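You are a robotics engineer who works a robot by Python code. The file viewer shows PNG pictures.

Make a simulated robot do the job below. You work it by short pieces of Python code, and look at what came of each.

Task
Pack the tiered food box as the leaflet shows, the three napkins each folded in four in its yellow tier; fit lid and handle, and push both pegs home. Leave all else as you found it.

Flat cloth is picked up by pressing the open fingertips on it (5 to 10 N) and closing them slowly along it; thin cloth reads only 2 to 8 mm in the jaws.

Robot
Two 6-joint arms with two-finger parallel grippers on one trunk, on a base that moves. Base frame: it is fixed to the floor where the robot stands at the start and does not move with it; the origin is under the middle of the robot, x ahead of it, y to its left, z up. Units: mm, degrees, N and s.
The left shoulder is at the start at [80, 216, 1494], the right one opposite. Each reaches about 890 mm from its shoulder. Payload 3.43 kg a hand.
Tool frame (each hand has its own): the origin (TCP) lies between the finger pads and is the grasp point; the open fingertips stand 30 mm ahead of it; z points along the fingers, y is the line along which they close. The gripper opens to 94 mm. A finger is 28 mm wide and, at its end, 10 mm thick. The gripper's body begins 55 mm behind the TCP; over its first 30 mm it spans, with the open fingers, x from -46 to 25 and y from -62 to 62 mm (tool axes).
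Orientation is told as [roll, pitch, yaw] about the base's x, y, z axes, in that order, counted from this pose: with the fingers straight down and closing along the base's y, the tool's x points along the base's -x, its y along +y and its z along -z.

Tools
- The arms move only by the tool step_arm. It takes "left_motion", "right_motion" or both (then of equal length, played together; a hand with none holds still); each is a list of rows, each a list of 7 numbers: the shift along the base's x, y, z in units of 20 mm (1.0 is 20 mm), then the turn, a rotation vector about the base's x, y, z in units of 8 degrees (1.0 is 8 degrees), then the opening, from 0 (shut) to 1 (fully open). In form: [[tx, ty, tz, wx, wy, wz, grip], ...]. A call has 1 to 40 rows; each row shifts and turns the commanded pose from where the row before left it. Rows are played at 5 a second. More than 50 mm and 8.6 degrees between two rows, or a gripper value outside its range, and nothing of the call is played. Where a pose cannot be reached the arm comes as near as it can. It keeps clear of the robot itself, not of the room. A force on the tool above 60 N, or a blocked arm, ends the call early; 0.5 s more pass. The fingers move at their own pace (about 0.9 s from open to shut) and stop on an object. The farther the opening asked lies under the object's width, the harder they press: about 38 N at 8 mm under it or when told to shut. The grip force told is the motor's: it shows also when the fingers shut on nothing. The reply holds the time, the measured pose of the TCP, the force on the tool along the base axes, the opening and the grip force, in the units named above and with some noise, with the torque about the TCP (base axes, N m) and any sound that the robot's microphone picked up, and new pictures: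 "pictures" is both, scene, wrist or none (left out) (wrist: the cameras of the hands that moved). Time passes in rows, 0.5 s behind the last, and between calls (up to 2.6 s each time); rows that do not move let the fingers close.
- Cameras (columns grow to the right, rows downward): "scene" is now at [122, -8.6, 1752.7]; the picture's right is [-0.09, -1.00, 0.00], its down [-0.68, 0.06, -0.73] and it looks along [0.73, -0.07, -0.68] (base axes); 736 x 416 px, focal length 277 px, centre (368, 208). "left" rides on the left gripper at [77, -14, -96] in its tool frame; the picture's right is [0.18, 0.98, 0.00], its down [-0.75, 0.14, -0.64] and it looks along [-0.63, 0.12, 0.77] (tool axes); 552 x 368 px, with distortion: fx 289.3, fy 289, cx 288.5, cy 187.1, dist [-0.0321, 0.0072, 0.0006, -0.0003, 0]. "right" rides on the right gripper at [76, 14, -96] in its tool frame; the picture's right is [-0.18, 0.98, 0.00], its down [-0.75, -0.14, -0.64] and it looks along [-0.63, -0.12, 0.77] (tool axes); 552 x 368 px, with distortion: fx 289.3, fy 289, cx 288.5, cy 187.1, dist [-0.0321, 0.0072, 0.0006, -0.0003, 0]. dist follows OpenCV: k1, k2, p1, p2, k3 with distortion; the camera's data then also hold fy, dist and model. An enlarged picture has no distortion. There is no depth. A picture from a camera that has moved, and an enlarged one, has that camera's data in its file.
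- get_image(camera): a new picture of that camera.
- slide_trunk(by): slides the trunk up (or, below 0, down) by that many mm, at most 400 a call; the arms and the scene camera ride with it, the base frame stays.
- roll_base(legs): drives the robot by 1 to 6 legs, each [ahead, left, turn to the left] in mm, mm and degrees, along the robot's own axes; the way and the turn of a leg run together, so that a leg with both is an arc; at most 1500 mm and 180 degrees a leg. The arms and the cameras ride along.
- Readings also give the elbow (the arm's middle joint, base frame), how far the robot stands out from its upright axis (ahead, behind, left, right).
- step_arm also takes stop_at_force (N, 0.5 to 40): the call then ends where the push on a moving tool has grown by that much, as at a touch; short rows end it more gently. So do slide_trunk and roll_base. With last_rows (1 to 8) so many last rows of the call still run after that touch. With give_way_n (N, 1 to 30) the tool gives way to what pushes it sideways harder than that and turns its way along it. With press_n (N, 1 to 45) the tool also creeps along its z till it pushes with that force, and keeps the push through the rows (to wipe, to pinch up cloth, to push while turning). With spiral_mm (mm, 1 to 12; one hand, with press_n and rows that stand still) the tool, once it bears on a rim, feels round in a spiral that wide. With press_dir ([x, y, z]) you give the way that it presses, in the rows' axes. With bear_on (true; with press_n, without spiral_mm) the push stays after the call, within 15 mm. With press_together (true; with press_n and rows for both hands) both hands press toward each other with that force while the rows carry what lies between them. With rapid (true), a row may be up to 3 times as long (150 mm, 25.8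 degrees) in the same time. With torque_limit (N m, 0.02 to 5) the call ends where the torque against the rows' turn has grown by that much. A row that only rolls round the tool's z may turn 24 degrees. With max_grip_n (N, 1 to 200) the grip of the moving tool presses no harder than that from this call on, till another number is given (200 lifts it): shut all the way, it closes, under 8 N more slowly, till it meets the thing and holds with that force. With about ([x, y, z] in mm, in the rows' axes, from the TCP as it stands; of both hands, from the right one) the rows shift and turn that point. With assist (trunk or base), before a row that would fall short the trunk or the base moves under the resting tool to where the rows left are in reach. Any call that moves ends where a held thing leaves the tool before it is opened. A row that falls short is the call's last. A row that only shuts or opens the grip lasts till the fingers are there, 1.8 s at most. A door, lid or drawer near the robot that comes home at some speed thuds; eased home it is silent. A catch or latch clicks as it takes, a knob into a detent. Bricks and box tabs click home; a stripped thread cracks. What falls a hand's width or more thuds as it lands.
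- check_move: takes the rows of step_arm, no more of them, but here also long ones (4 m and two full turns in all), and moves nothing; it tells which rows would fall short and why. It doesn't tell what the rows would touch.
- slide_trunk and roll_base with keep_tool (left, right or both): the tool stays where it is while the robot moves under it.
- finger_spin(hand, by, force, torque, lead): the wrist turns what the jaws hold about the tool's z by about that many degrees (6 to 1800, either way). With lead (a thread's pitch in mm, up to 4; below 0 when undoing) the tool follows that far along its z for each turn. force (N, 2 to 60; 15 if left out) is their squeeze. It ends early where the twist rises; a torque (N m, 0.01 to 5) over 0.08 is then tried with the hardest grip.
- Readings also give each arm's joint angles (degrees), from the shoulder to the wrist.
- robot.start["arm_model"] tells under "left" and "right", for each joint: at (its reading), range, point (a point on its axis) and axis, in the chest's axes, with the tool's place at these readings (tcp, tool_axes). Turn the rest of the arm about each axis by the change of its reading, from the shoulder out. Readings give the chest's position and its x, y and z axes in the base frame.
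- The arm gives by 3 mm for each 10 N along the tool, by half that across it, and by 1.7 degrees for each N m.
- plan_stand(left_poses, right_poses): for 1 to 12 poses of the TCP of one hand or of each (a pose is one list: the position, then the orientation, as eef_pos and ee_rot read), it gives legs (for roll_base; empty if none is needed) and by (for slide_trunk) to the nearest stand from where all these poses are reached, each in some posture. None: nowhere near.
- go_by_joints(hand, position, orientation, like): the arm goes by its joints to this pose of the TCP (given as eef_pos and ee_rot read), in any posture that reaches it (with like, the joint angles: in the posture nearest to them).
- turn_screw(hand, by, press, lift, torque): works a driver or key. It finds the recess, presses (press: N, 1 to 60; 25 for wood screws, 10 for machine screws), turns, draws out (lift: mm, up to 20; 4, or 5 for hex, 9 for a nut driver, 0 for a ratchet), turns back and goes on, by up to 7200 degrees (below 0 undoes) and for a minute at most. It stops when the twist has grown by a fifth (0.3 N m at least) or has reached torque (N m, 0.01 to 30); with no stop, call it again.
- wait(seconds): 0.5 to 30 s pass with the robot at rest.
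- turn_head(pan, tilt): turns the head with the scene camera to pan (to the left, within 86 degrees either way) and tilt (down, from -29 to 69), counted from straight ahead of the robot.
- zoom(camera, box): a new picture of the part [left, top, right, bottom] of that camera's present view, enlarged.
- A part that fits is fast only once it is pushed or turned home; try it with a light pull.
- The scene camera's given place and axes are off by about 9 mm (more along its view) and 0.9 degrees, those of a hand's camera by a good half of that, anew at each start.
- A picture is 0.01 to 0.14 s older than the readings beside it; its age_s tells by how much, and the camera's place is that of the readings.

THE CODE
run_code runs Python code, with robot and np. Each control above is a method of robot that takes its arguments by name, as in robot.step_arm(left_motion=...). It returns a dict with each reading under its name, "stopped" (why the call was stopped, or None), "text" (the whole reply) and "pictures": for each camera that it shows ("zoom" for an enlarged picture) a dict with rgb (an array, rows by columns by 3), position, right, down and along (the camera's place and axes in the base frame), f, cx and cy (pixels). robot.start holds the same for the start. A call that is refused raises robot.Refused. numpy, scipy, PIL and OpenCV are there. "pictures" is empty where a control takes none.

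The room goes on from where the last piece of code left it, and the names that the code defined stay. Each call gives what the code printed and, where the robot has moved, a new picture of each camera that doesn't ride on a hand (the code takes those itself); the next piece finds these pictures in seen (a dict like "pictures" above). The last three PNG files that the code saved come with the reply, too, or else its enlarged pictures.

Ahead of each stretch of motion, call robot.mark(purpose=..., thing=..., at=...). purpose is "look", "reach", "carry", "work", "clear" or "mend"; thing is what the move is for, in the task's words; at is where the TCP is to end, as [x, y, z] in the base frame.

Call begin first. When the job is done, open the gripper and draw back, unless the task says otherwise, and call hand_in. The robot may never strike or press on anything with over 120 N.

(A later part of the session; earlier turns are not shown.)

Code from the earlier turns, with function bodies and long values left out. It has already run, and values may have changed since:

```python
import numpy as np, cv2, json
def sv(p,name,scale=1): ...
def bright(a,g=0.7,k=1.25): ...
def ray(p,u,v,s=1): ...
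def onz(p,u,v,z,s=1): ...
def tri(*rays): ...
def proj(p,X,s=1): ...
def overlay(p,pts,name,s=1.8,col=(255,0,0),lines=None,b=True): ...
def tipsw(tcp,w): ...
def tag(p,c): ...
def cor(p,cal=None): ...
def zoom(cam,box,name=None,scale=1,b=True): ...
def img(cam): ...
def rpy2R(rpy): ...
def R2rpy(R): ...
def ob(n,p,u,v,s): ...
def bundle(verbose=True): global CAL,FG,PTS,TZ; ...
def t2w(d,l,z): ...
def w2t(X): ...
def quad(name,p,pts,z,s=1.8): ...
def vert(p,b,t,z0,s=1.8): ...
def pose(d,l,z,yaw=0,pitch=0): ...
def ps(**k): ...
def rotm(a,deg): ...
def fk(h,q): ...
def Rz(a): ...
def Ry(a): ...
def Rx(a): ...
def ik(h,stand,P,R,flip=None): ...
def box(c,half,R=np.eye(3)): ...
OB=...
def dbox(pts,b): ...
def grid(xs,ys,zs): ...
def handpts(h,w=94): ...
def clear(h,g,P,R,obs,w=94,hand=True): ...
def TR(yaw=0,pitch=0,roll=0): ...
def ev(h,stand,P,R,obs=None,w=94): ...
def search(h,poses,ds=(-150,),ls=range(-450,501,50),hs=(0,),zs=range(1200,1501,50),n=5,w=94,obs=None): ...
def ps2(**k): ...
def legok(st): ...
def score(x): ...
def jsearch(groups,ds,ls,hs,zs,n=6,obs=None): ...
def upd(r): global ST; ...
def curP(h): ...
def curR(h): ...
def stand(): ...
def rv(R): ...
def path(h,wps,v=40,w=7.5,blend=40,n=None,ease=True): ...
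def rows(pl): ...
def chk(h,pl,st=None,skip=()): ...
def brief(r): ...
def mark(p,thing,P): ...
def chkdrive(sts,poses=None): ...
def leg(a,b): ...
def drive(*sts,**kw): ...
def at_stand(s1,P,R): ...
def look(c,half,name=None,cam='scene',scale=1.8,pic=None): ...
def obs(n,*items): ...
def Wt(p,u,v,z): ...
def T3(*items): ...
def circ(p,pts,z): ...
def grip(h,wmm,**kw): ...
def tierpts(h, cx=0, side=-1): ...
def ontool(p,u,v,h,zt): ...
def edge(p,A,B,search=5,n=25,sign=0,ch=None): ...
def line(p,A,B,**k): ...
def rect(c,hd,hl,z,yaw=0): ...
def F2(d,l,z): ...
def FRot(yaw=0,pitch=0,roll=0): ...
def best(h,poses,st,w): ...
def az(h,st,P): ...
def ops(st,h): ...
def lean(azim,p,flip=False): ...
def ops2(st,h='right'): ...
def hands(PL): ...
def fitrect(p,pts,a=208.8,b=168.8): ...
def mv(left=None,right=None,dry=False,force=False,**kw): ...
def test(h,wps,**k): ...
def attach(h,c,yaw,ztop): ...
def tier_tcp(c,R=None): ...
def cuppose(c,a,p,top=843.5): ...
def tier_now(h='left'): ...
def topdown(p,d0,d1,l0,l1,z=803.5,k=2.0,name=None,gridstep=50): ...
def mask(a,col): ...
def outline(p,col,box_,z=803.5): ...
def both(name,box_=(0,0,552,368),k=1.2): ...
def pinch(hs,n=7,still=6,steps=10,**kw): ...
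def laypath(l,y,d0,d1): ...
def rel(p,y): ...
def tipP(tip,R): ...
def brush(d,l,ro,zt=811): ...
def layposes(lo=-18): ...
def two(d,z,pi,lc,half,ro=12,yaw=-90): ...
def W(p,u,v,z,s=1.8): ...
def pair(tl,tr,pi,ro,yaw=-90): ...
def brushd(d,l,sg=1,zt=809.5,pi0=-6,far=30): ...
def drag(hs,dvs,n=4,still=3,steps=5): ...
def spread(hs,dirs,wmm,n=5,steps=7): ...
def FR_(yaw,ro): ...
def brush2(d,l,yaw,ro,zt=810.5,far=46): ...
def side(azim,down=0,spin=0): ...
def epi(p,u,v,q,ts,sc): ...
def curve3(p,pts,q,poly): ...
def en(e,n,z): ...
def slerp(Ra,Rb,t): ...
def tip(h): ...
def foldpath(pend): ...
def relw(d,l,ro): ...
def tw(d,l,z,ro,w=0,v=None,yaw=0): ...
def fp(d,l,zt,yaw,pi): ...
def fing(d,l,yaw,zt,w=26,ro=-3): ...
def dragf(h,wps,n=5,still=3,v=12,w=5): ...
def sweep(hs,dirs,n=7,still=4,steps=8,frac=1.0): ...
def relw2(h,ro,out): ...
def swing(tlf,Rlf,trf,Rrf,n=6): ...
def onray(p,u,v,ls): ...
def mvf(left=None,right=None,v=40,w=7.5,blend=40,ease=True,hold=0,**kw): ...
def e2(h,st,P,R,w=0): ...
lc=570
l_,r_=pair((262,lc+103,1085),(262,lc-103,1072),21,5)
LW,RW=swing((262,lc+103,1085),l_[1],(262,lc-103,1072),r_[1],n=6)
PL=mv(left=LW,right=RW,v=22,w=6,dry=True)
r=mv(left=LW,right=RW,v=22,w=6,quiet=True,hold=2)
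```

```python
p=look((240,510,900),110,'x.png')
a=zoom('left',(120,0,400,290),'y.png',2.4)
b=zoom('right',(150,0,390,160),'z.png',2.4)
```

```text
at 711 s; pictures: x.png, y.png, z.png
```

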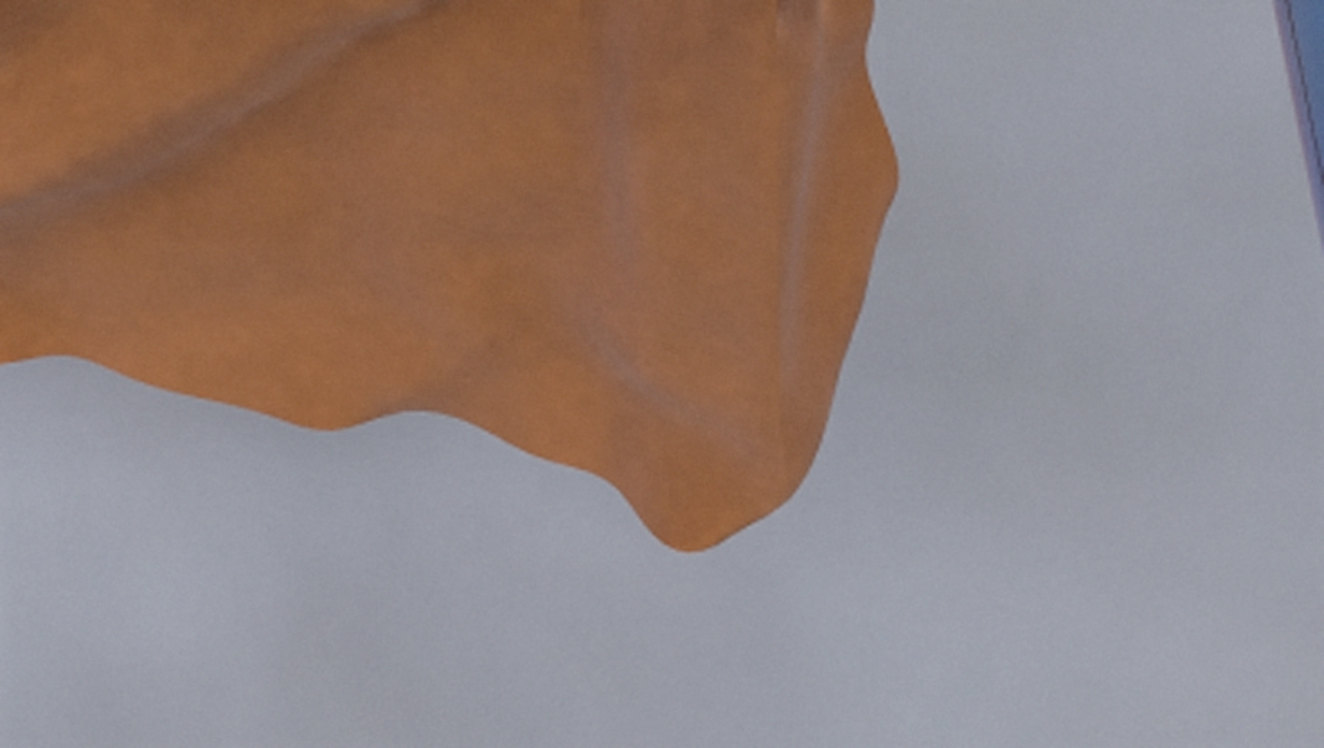

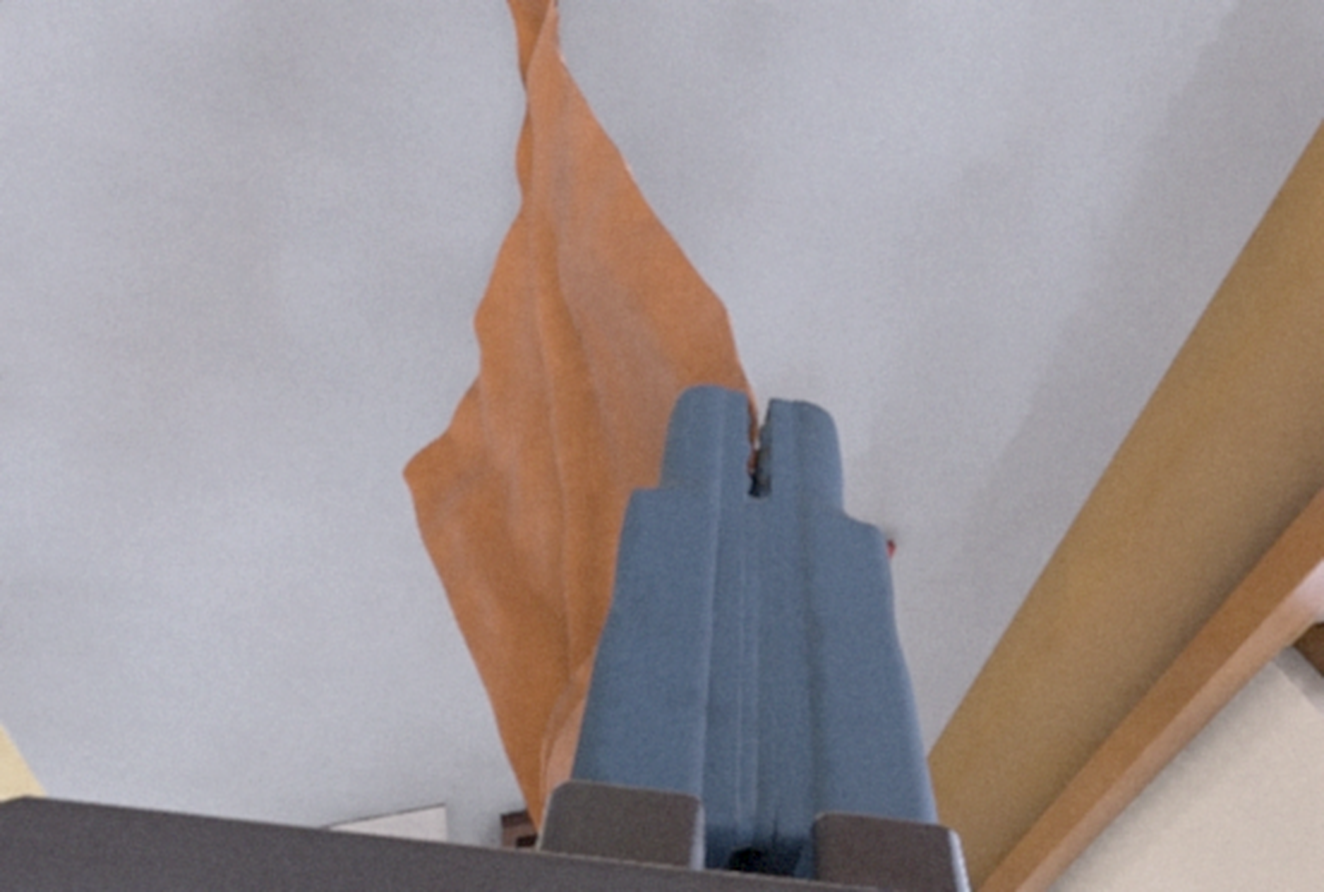

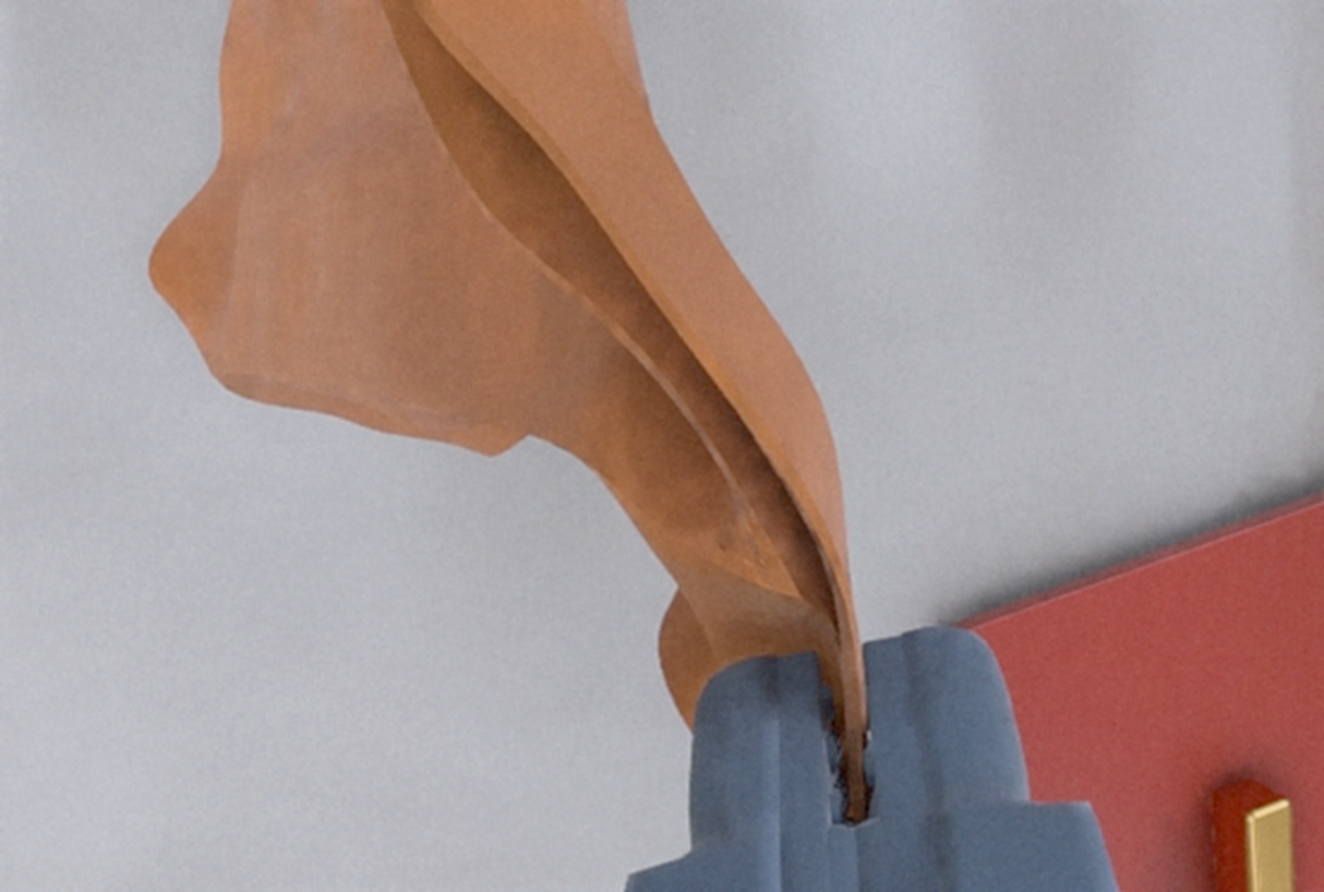

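```python
print(T3((p,897,175),(b,493,455)))
print(T3((p,690,550),(b,150,268),(a,405,472)))
print(T3((p,800,490),(b,225,385)))
p2=look((262,570,960),260)
a2=zoom('left',(0,0,552,368))
c=zoom('left',(150,0,300,100),'y.png',2.4)
p3=look((255,470,1040),90,'x.png')
b3=zoom('right',(0,0,552,368),'z.png',2.4)
```

```text
(array([256.7, 474. , 937.4]), [0.3, 0.3])
(array([218.9, 505.6, 876.7]), [0.9, 1.3, 1.1])
(array([222.6, 487.6, 892. ]), [0.5, 0.5])
at 711 s; pictures: y.png, x.png, z.png
```

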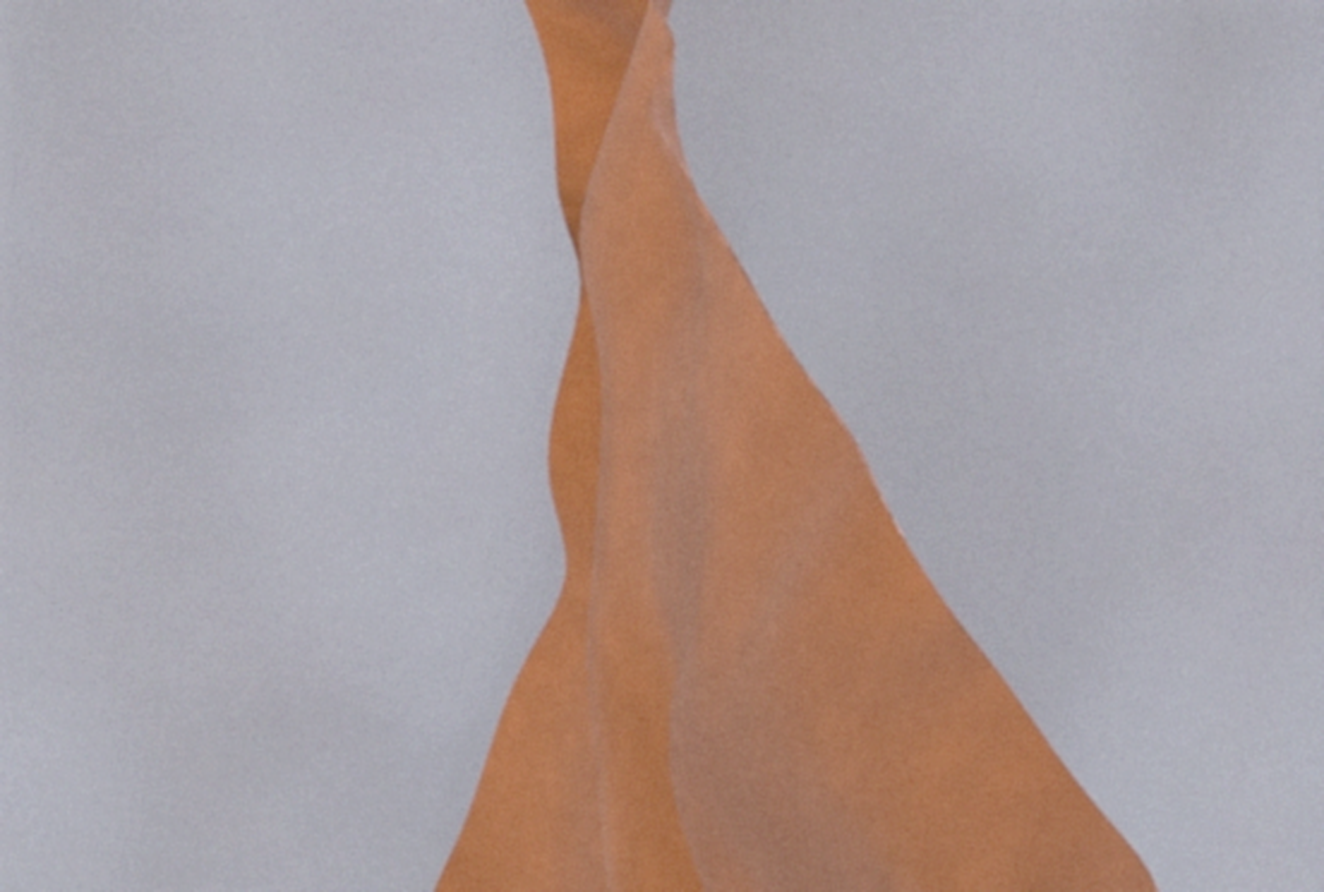

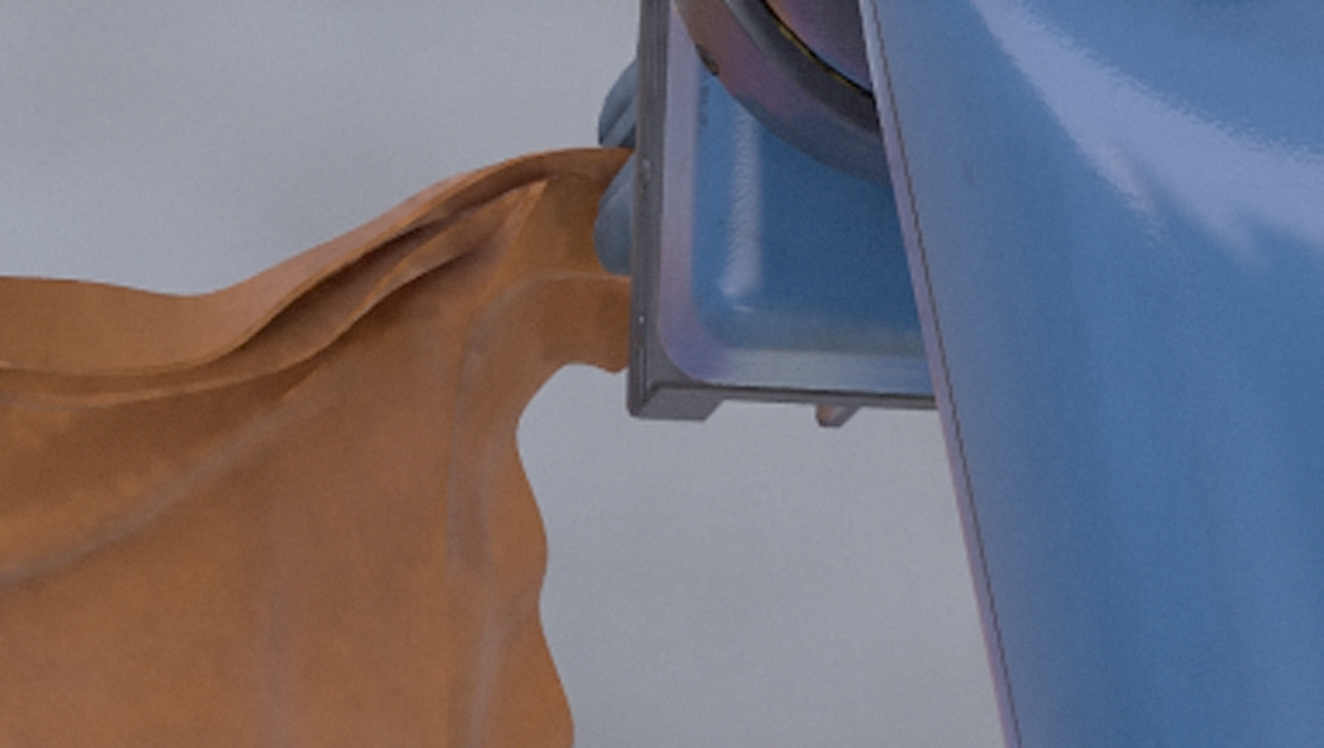

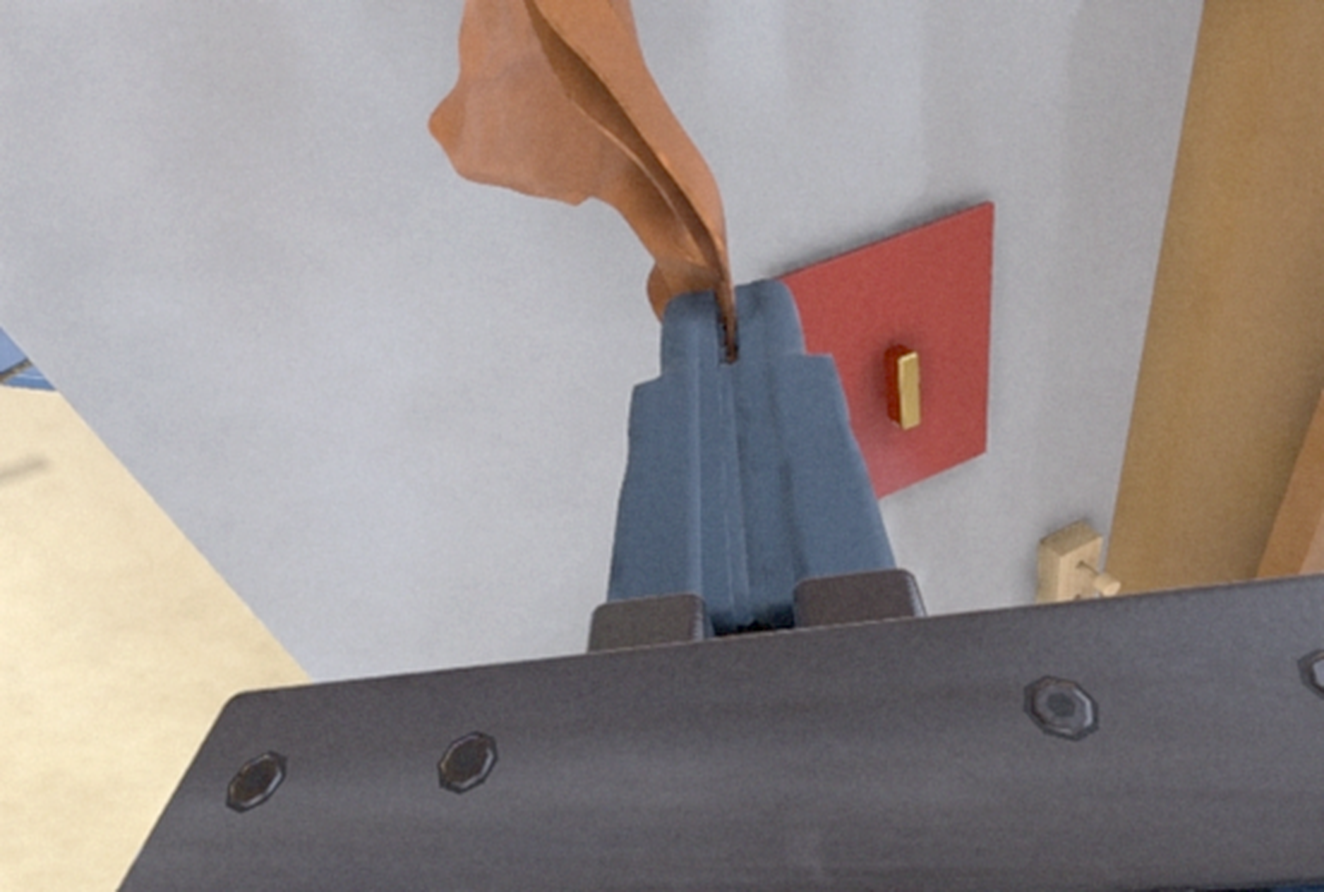

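```python
def pr2(d,z,pi,ro=5,dzr=-13,ddr=0,half=104,lc=572):
    return pair((d,lc+half,z),(d+ddr,lc-half,z+dzr),pi,ro)
LW=[];RW=[]
for d,z,pi,dz,dd in [(335,1080,22,-13,0),(340,1052,17,-14,0),(288,985,9,-13,6),(200,930,3,-11,10)]:
    l_,r_=pr2(d,z,pi,dzr=dz,ddr=dd); LW.append((*l_,0)); RW.append((*r_,0))
mark('carry','orange napkin',LW[-1][0])
r=mv(left=LW,right=RW,v=14,w=6,blend=25,quiet=True)
p=look((280,570,820),220,'y.png'); a,b=both('x.png')
```

```text
t716 
 l P[199.3 678.8 960.4] rot[  2.8  -5.3 -90.3] F[-0.7  1.2 -1.3] T[-0.3, -0.23, -0.23] w1.9 g38
 r P[208.5 464.8 949.4] rot[  3.1   4.9 -90.2] F[ 2.8 -0.8  0.7] T[0.09, 0.36, 0.05] w2.2 g38
 stand [-255.8  550.5   -0.6 1480.9] ["left joints allow a turn about the tool's z of: [90.0, -250.0]", "right joints allow a turn about the tool's z of: [60.0, -280.0]"]
at 716 s; pictures: scene, y.png, x.png
```

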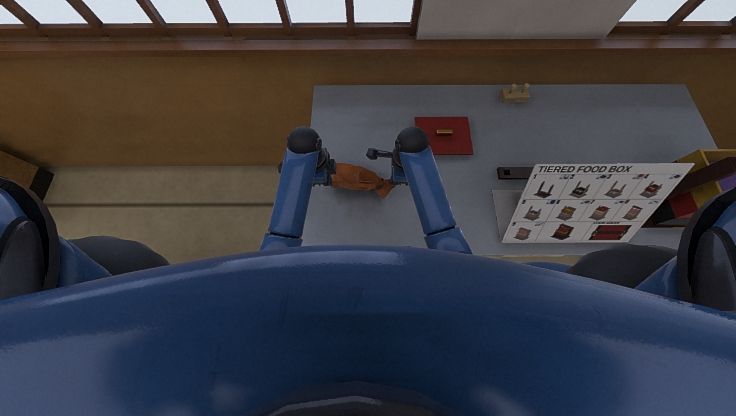

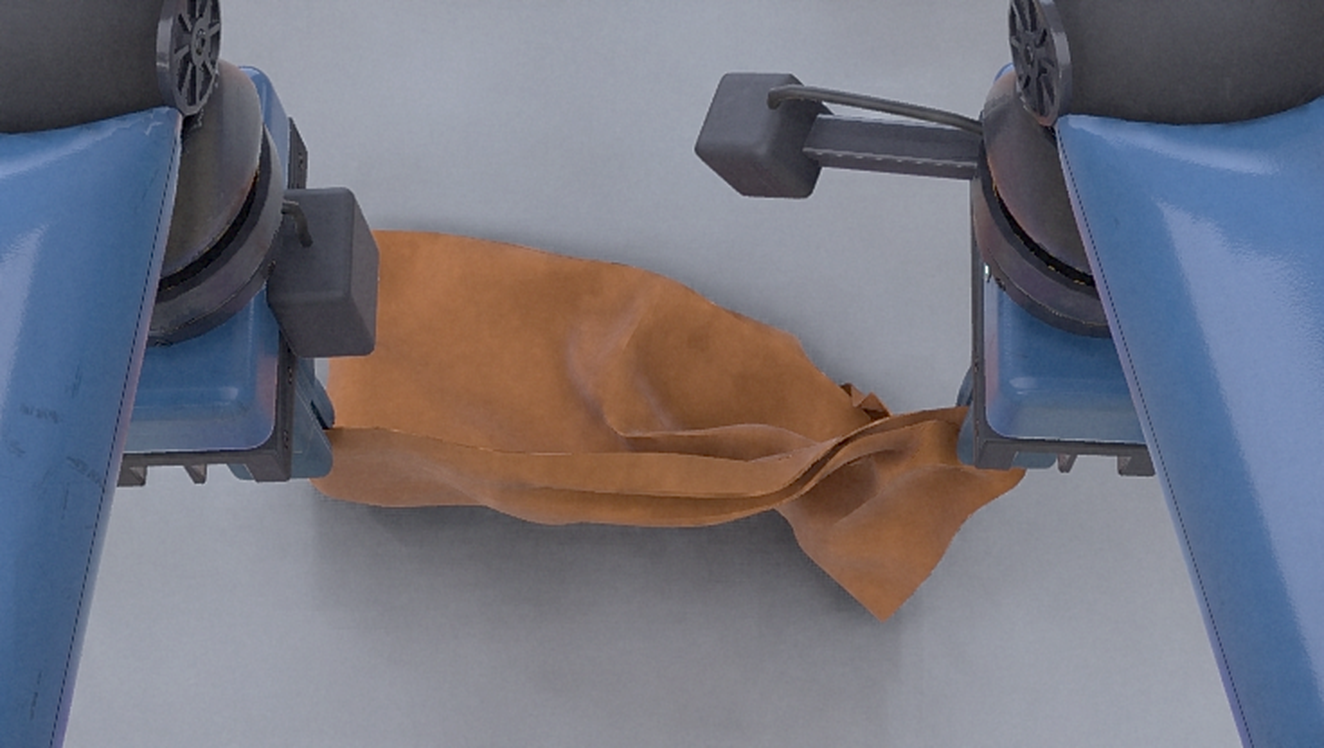

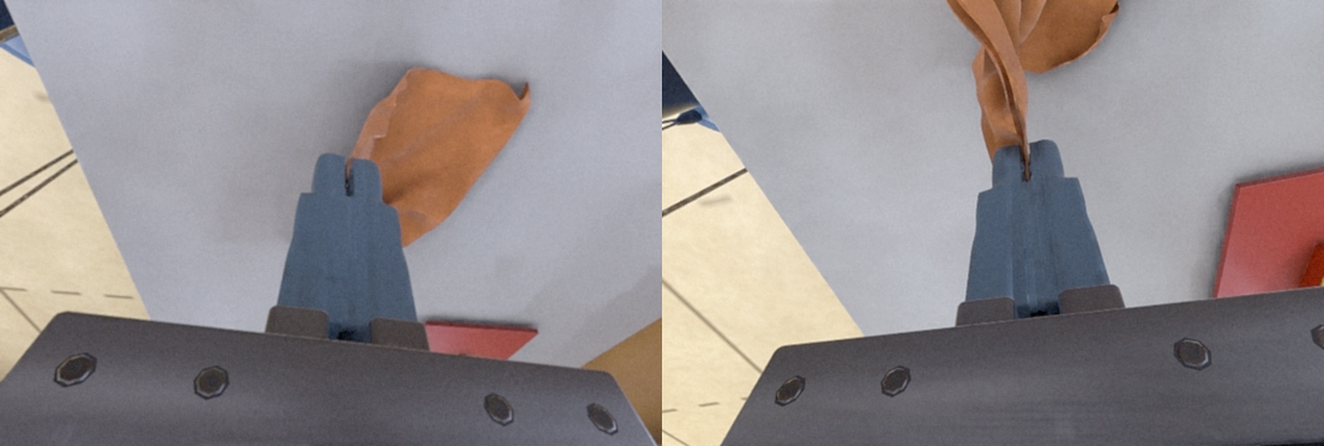

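```python
p1=look((245,500,815),90,'y.png'); b=zoom('right',(200,0,420,146),'x.png',2.4)
```

```text
at 716 s; pictures: y.png, x.png
```

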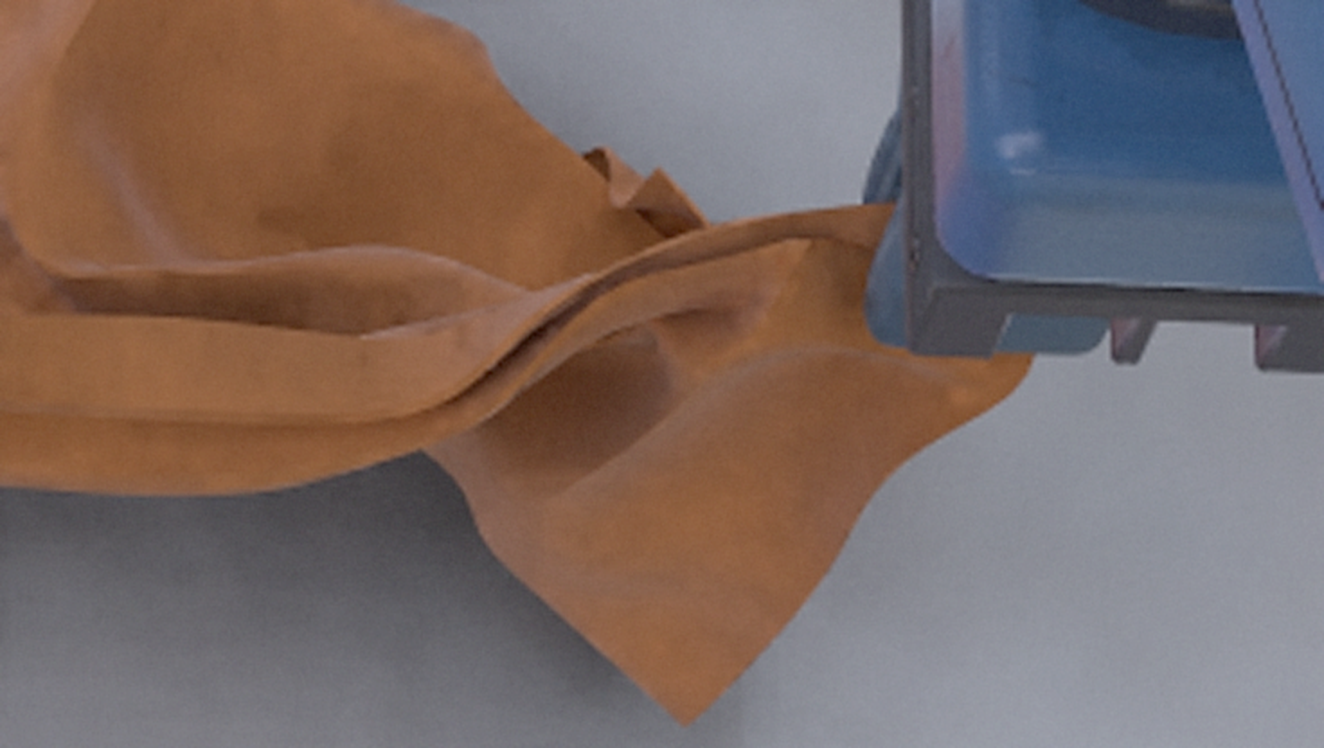

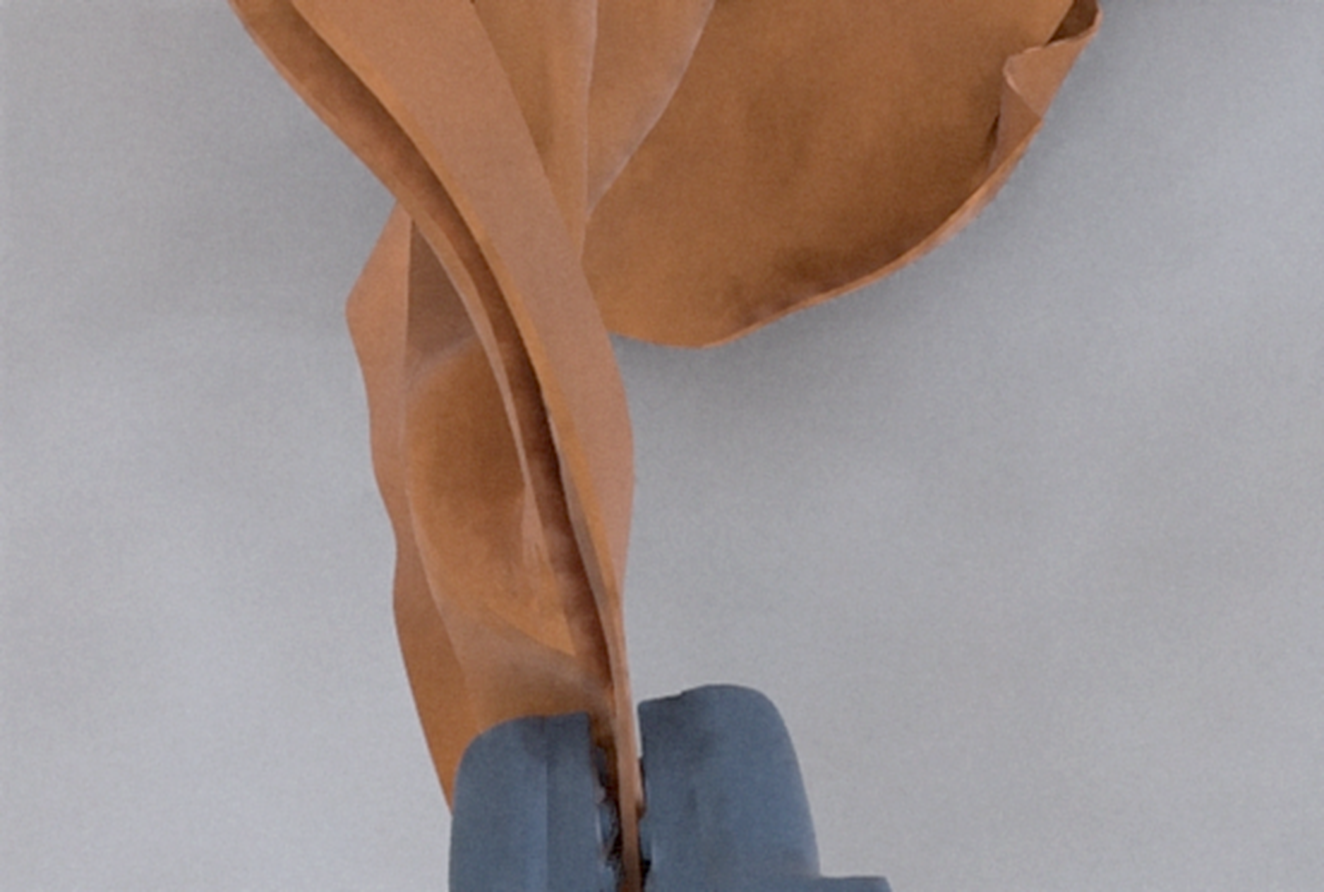

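```python
_=topdown(p,120,400,400,740,name='x.png',k=3,z=805)
print(Wt(a,527*2,83*2,810),Wt(a,408*2,68*2,806))
print(T3((p1,660,172),(b,1008,62)),T3((p1,603,150),(b,1098,22)),T3((p1,685,725),(b,348,305)))
```

```text
[329.3 691.8 810. ] [246.1 685.7 806. ]
(array([263.2, 505.2, 838.1]), [3.9, 3.9]) (array([278.6, 508.3, 815.7]), [0.4, 0.4]) (array([189.1, 498.6, 826.5]), [0.1, 0.1])
at 716 s; pictures: x.png
```

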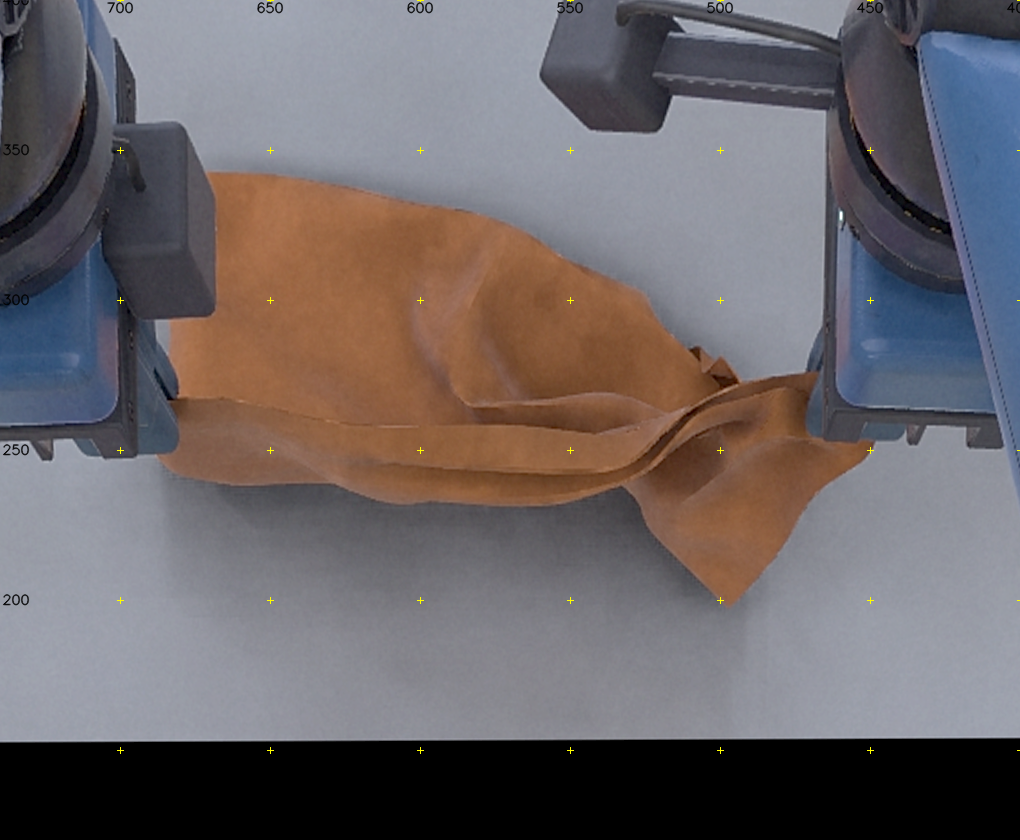

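```python
LW=[];RW=[]
for d,z,pi,dz,dd in [(140,875,6,-6,10),(95,838,10,0,13),(62,822,14,0,15)]:
    l_,r_=pr2(d,z,pi,dzr=dz,ddr=dd,half=108); LW.append((*l_,0)); RW.append((*r_,0))
mark('carry','orange napkin',LW[-1][0])
r=mv(left=LW,right=RW,v=12,w=6,blend=25)
p=look((200,570,805),220,'y.png'); a,b=both('x.png')
```

```text
left rows 17 clear (43, 'table', 17) margin 14 D 486 qend [-19.0, -25.0, 0.0, 106.0, -0.0, -66.0, -69.0]
right rows 17 clear (43, 'table', 17) margin 18 D 511 qend [-30.0, -19.0, 0.0, 102.0, -3.0, -68.0, 120.0]
t720 
 l P[ 54.2 683.  851.3] rot[ 14.   -4.8 -89.9] F[ 1.5  1.3 -0.2] T[-0.34, 0.41, -0.07] w1.9 g38
 r P[ 70.5 461.6 850.6] rot[ 13.7   5.2 -89.6] F[1.9 0.4 0.6] T[-0.13, 0.2, 0.1] w2.2 g38
 stand [-255.8  550.5   -0.6 1480.9] ["left joints allow a turn about the tool's z of: [100.0, -240.0]", "right joints allow a turn about the tool's z of: [50.0, -290.0]"]
at 719 s; pictures: scene, y.png, x.png
```

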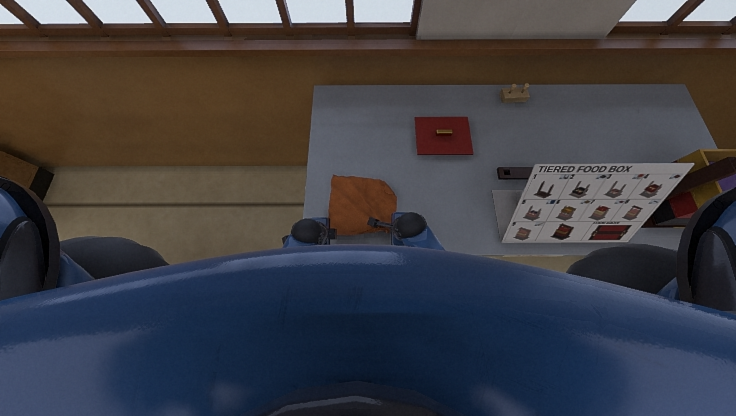

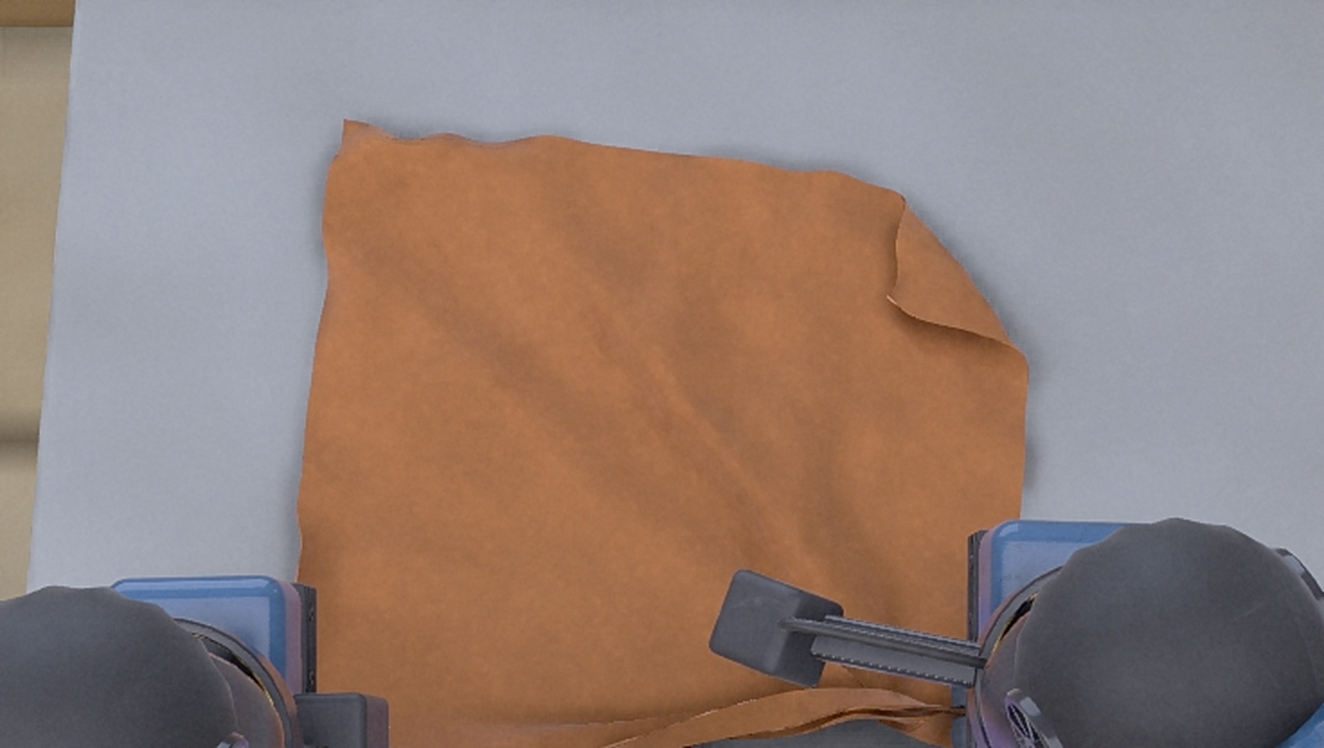

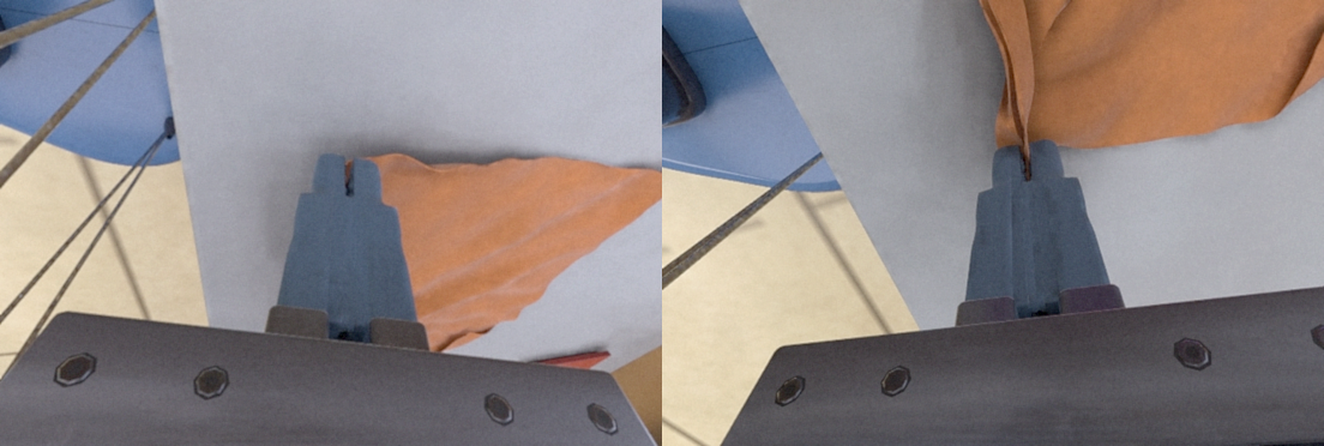

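```python
p1=look((235,480,808),70,'y.png')
_=topdown(p,60,330,400,740,name='x.png',k=3,z=805)
b=zoom('right',(380,0,552,115),'z.png',2.4)
```

```text
at 719 s; pictures: y.png, x.png, z.png
```

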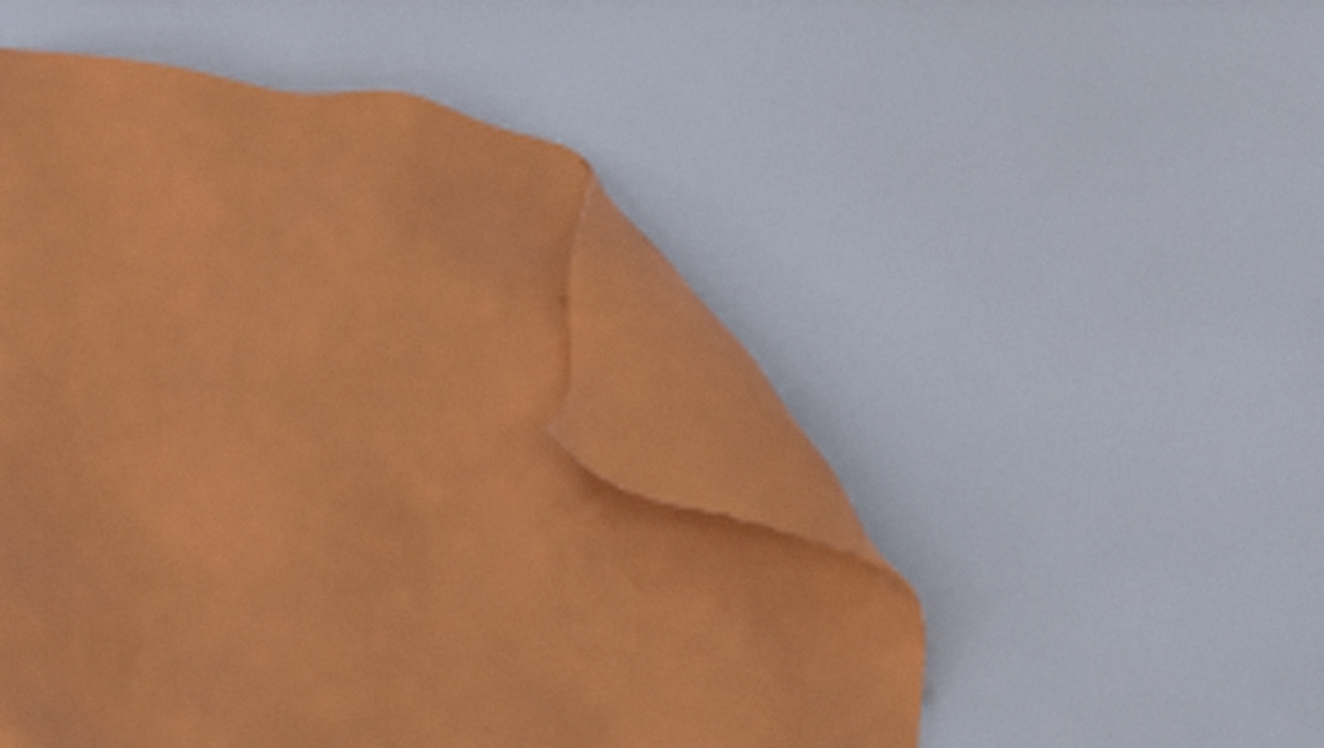

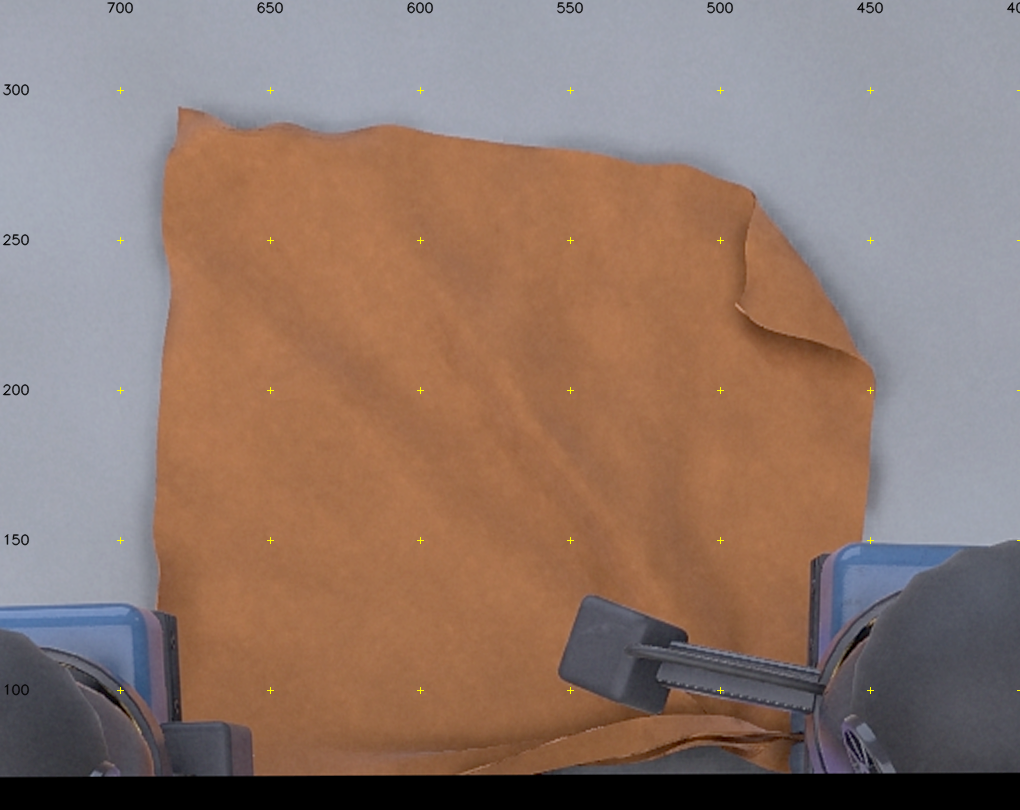

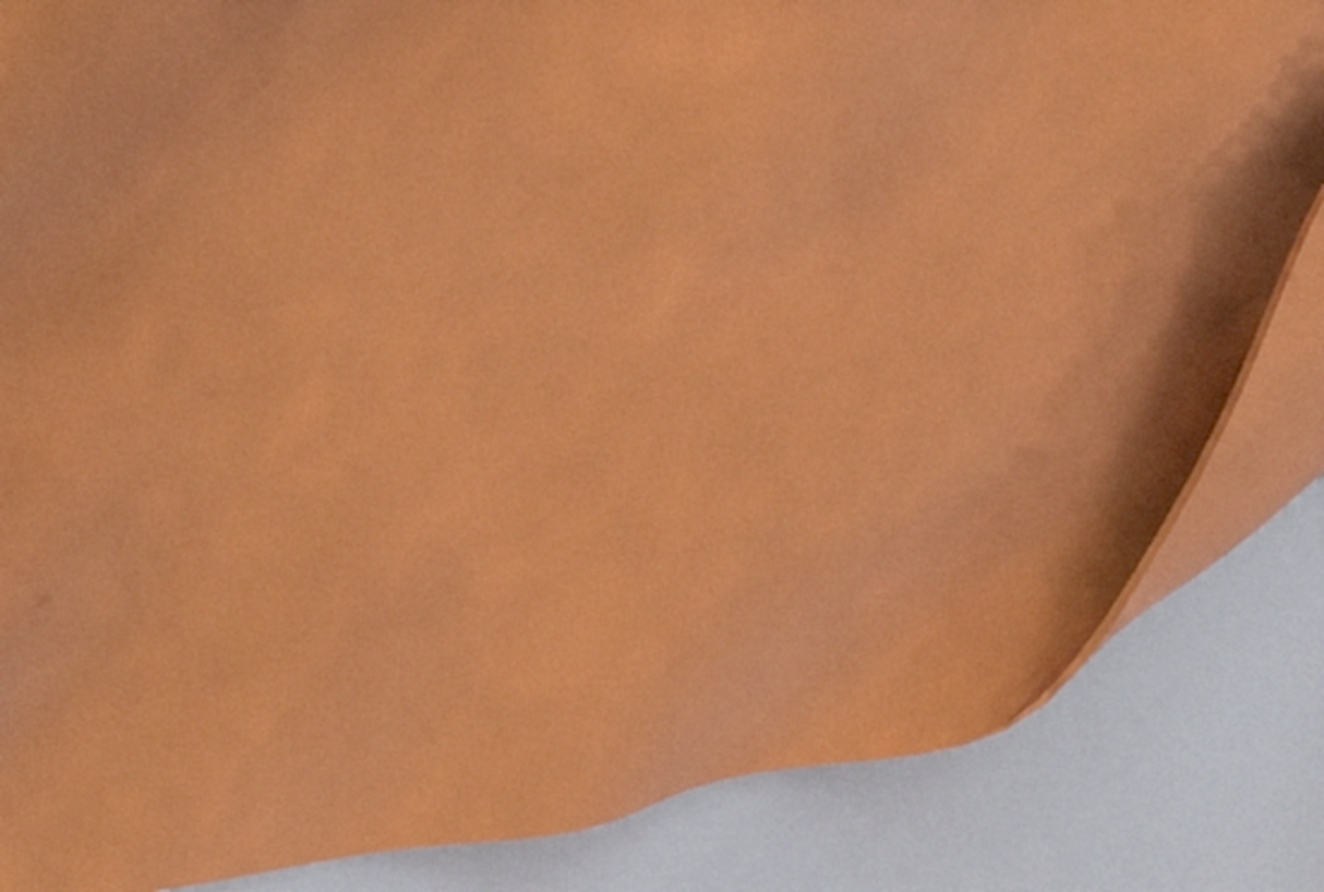

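```python
def fing2(d,l,yaw,zt,w=60,ro=3):
    R=FR_(yaw,ro); return tipP(np.array([d,l,zt])+R[:,1]*(w/2+5),R),R,w
T=tip('right'); print(T)
RW=[]
for dd,zt,pi,f,w,v in [(-3,814,22,1,0,4),(-5,813,22,.9,8,1.5),(-14,812,18,.7,19,4),(-40,811,12,.4,21,8),(-46,850,10,.2,30,14)]:
    R=TR(-90,pi,5*f); RW.append((tipP((T[0]+dd,T[1],zt),R),R,w,v))
u=np.array([0.66,-0.75]); S=np.array([226,494.])-16*u
RW.append((np.array([110,470,905.]),TR(-110,3,0),50,30))
RW.append((*fing2(*S,-139,835),24))
RW.append((*fing2(*S,-139,815),10))
mark('mend','orange napkin',RW[-1][0])
r=mv(right=RW,v=20,w=7,blend=20)
b=zoom('right',(0,0,552,368),'x.png',2.4)
p=look((200,570,805),220,'y.png')
```

```text
[ 77.5 464.3 821.6]
right rows 23 clear (29, 'table', 5) margin 12 D 613 qend [-21.0, 15.0, 0.0, 65.0, -3.0, -79.0, 160.0]
t724 
 l P[ 54.4 683.  851. ] rot[ 14.   -4.8 -89.9] F[1.8 0.7 0.3] T[-0.28, 0.43, -0.04] w1.9 g38
 r P[236.6 481.2 846.8] rot[   3.2   -0.1 -139. ] F[-0.  -1.9  1.7] T[0.16, 0.1, 0.06] w60.3 g0
 stand [-255.8  550.6   -0.6 1480.9] ["right joints allow a turn about the tool's z of: [10.0, -330.0]"]
at 725 s; pictures: scene, x.png, y.png
```

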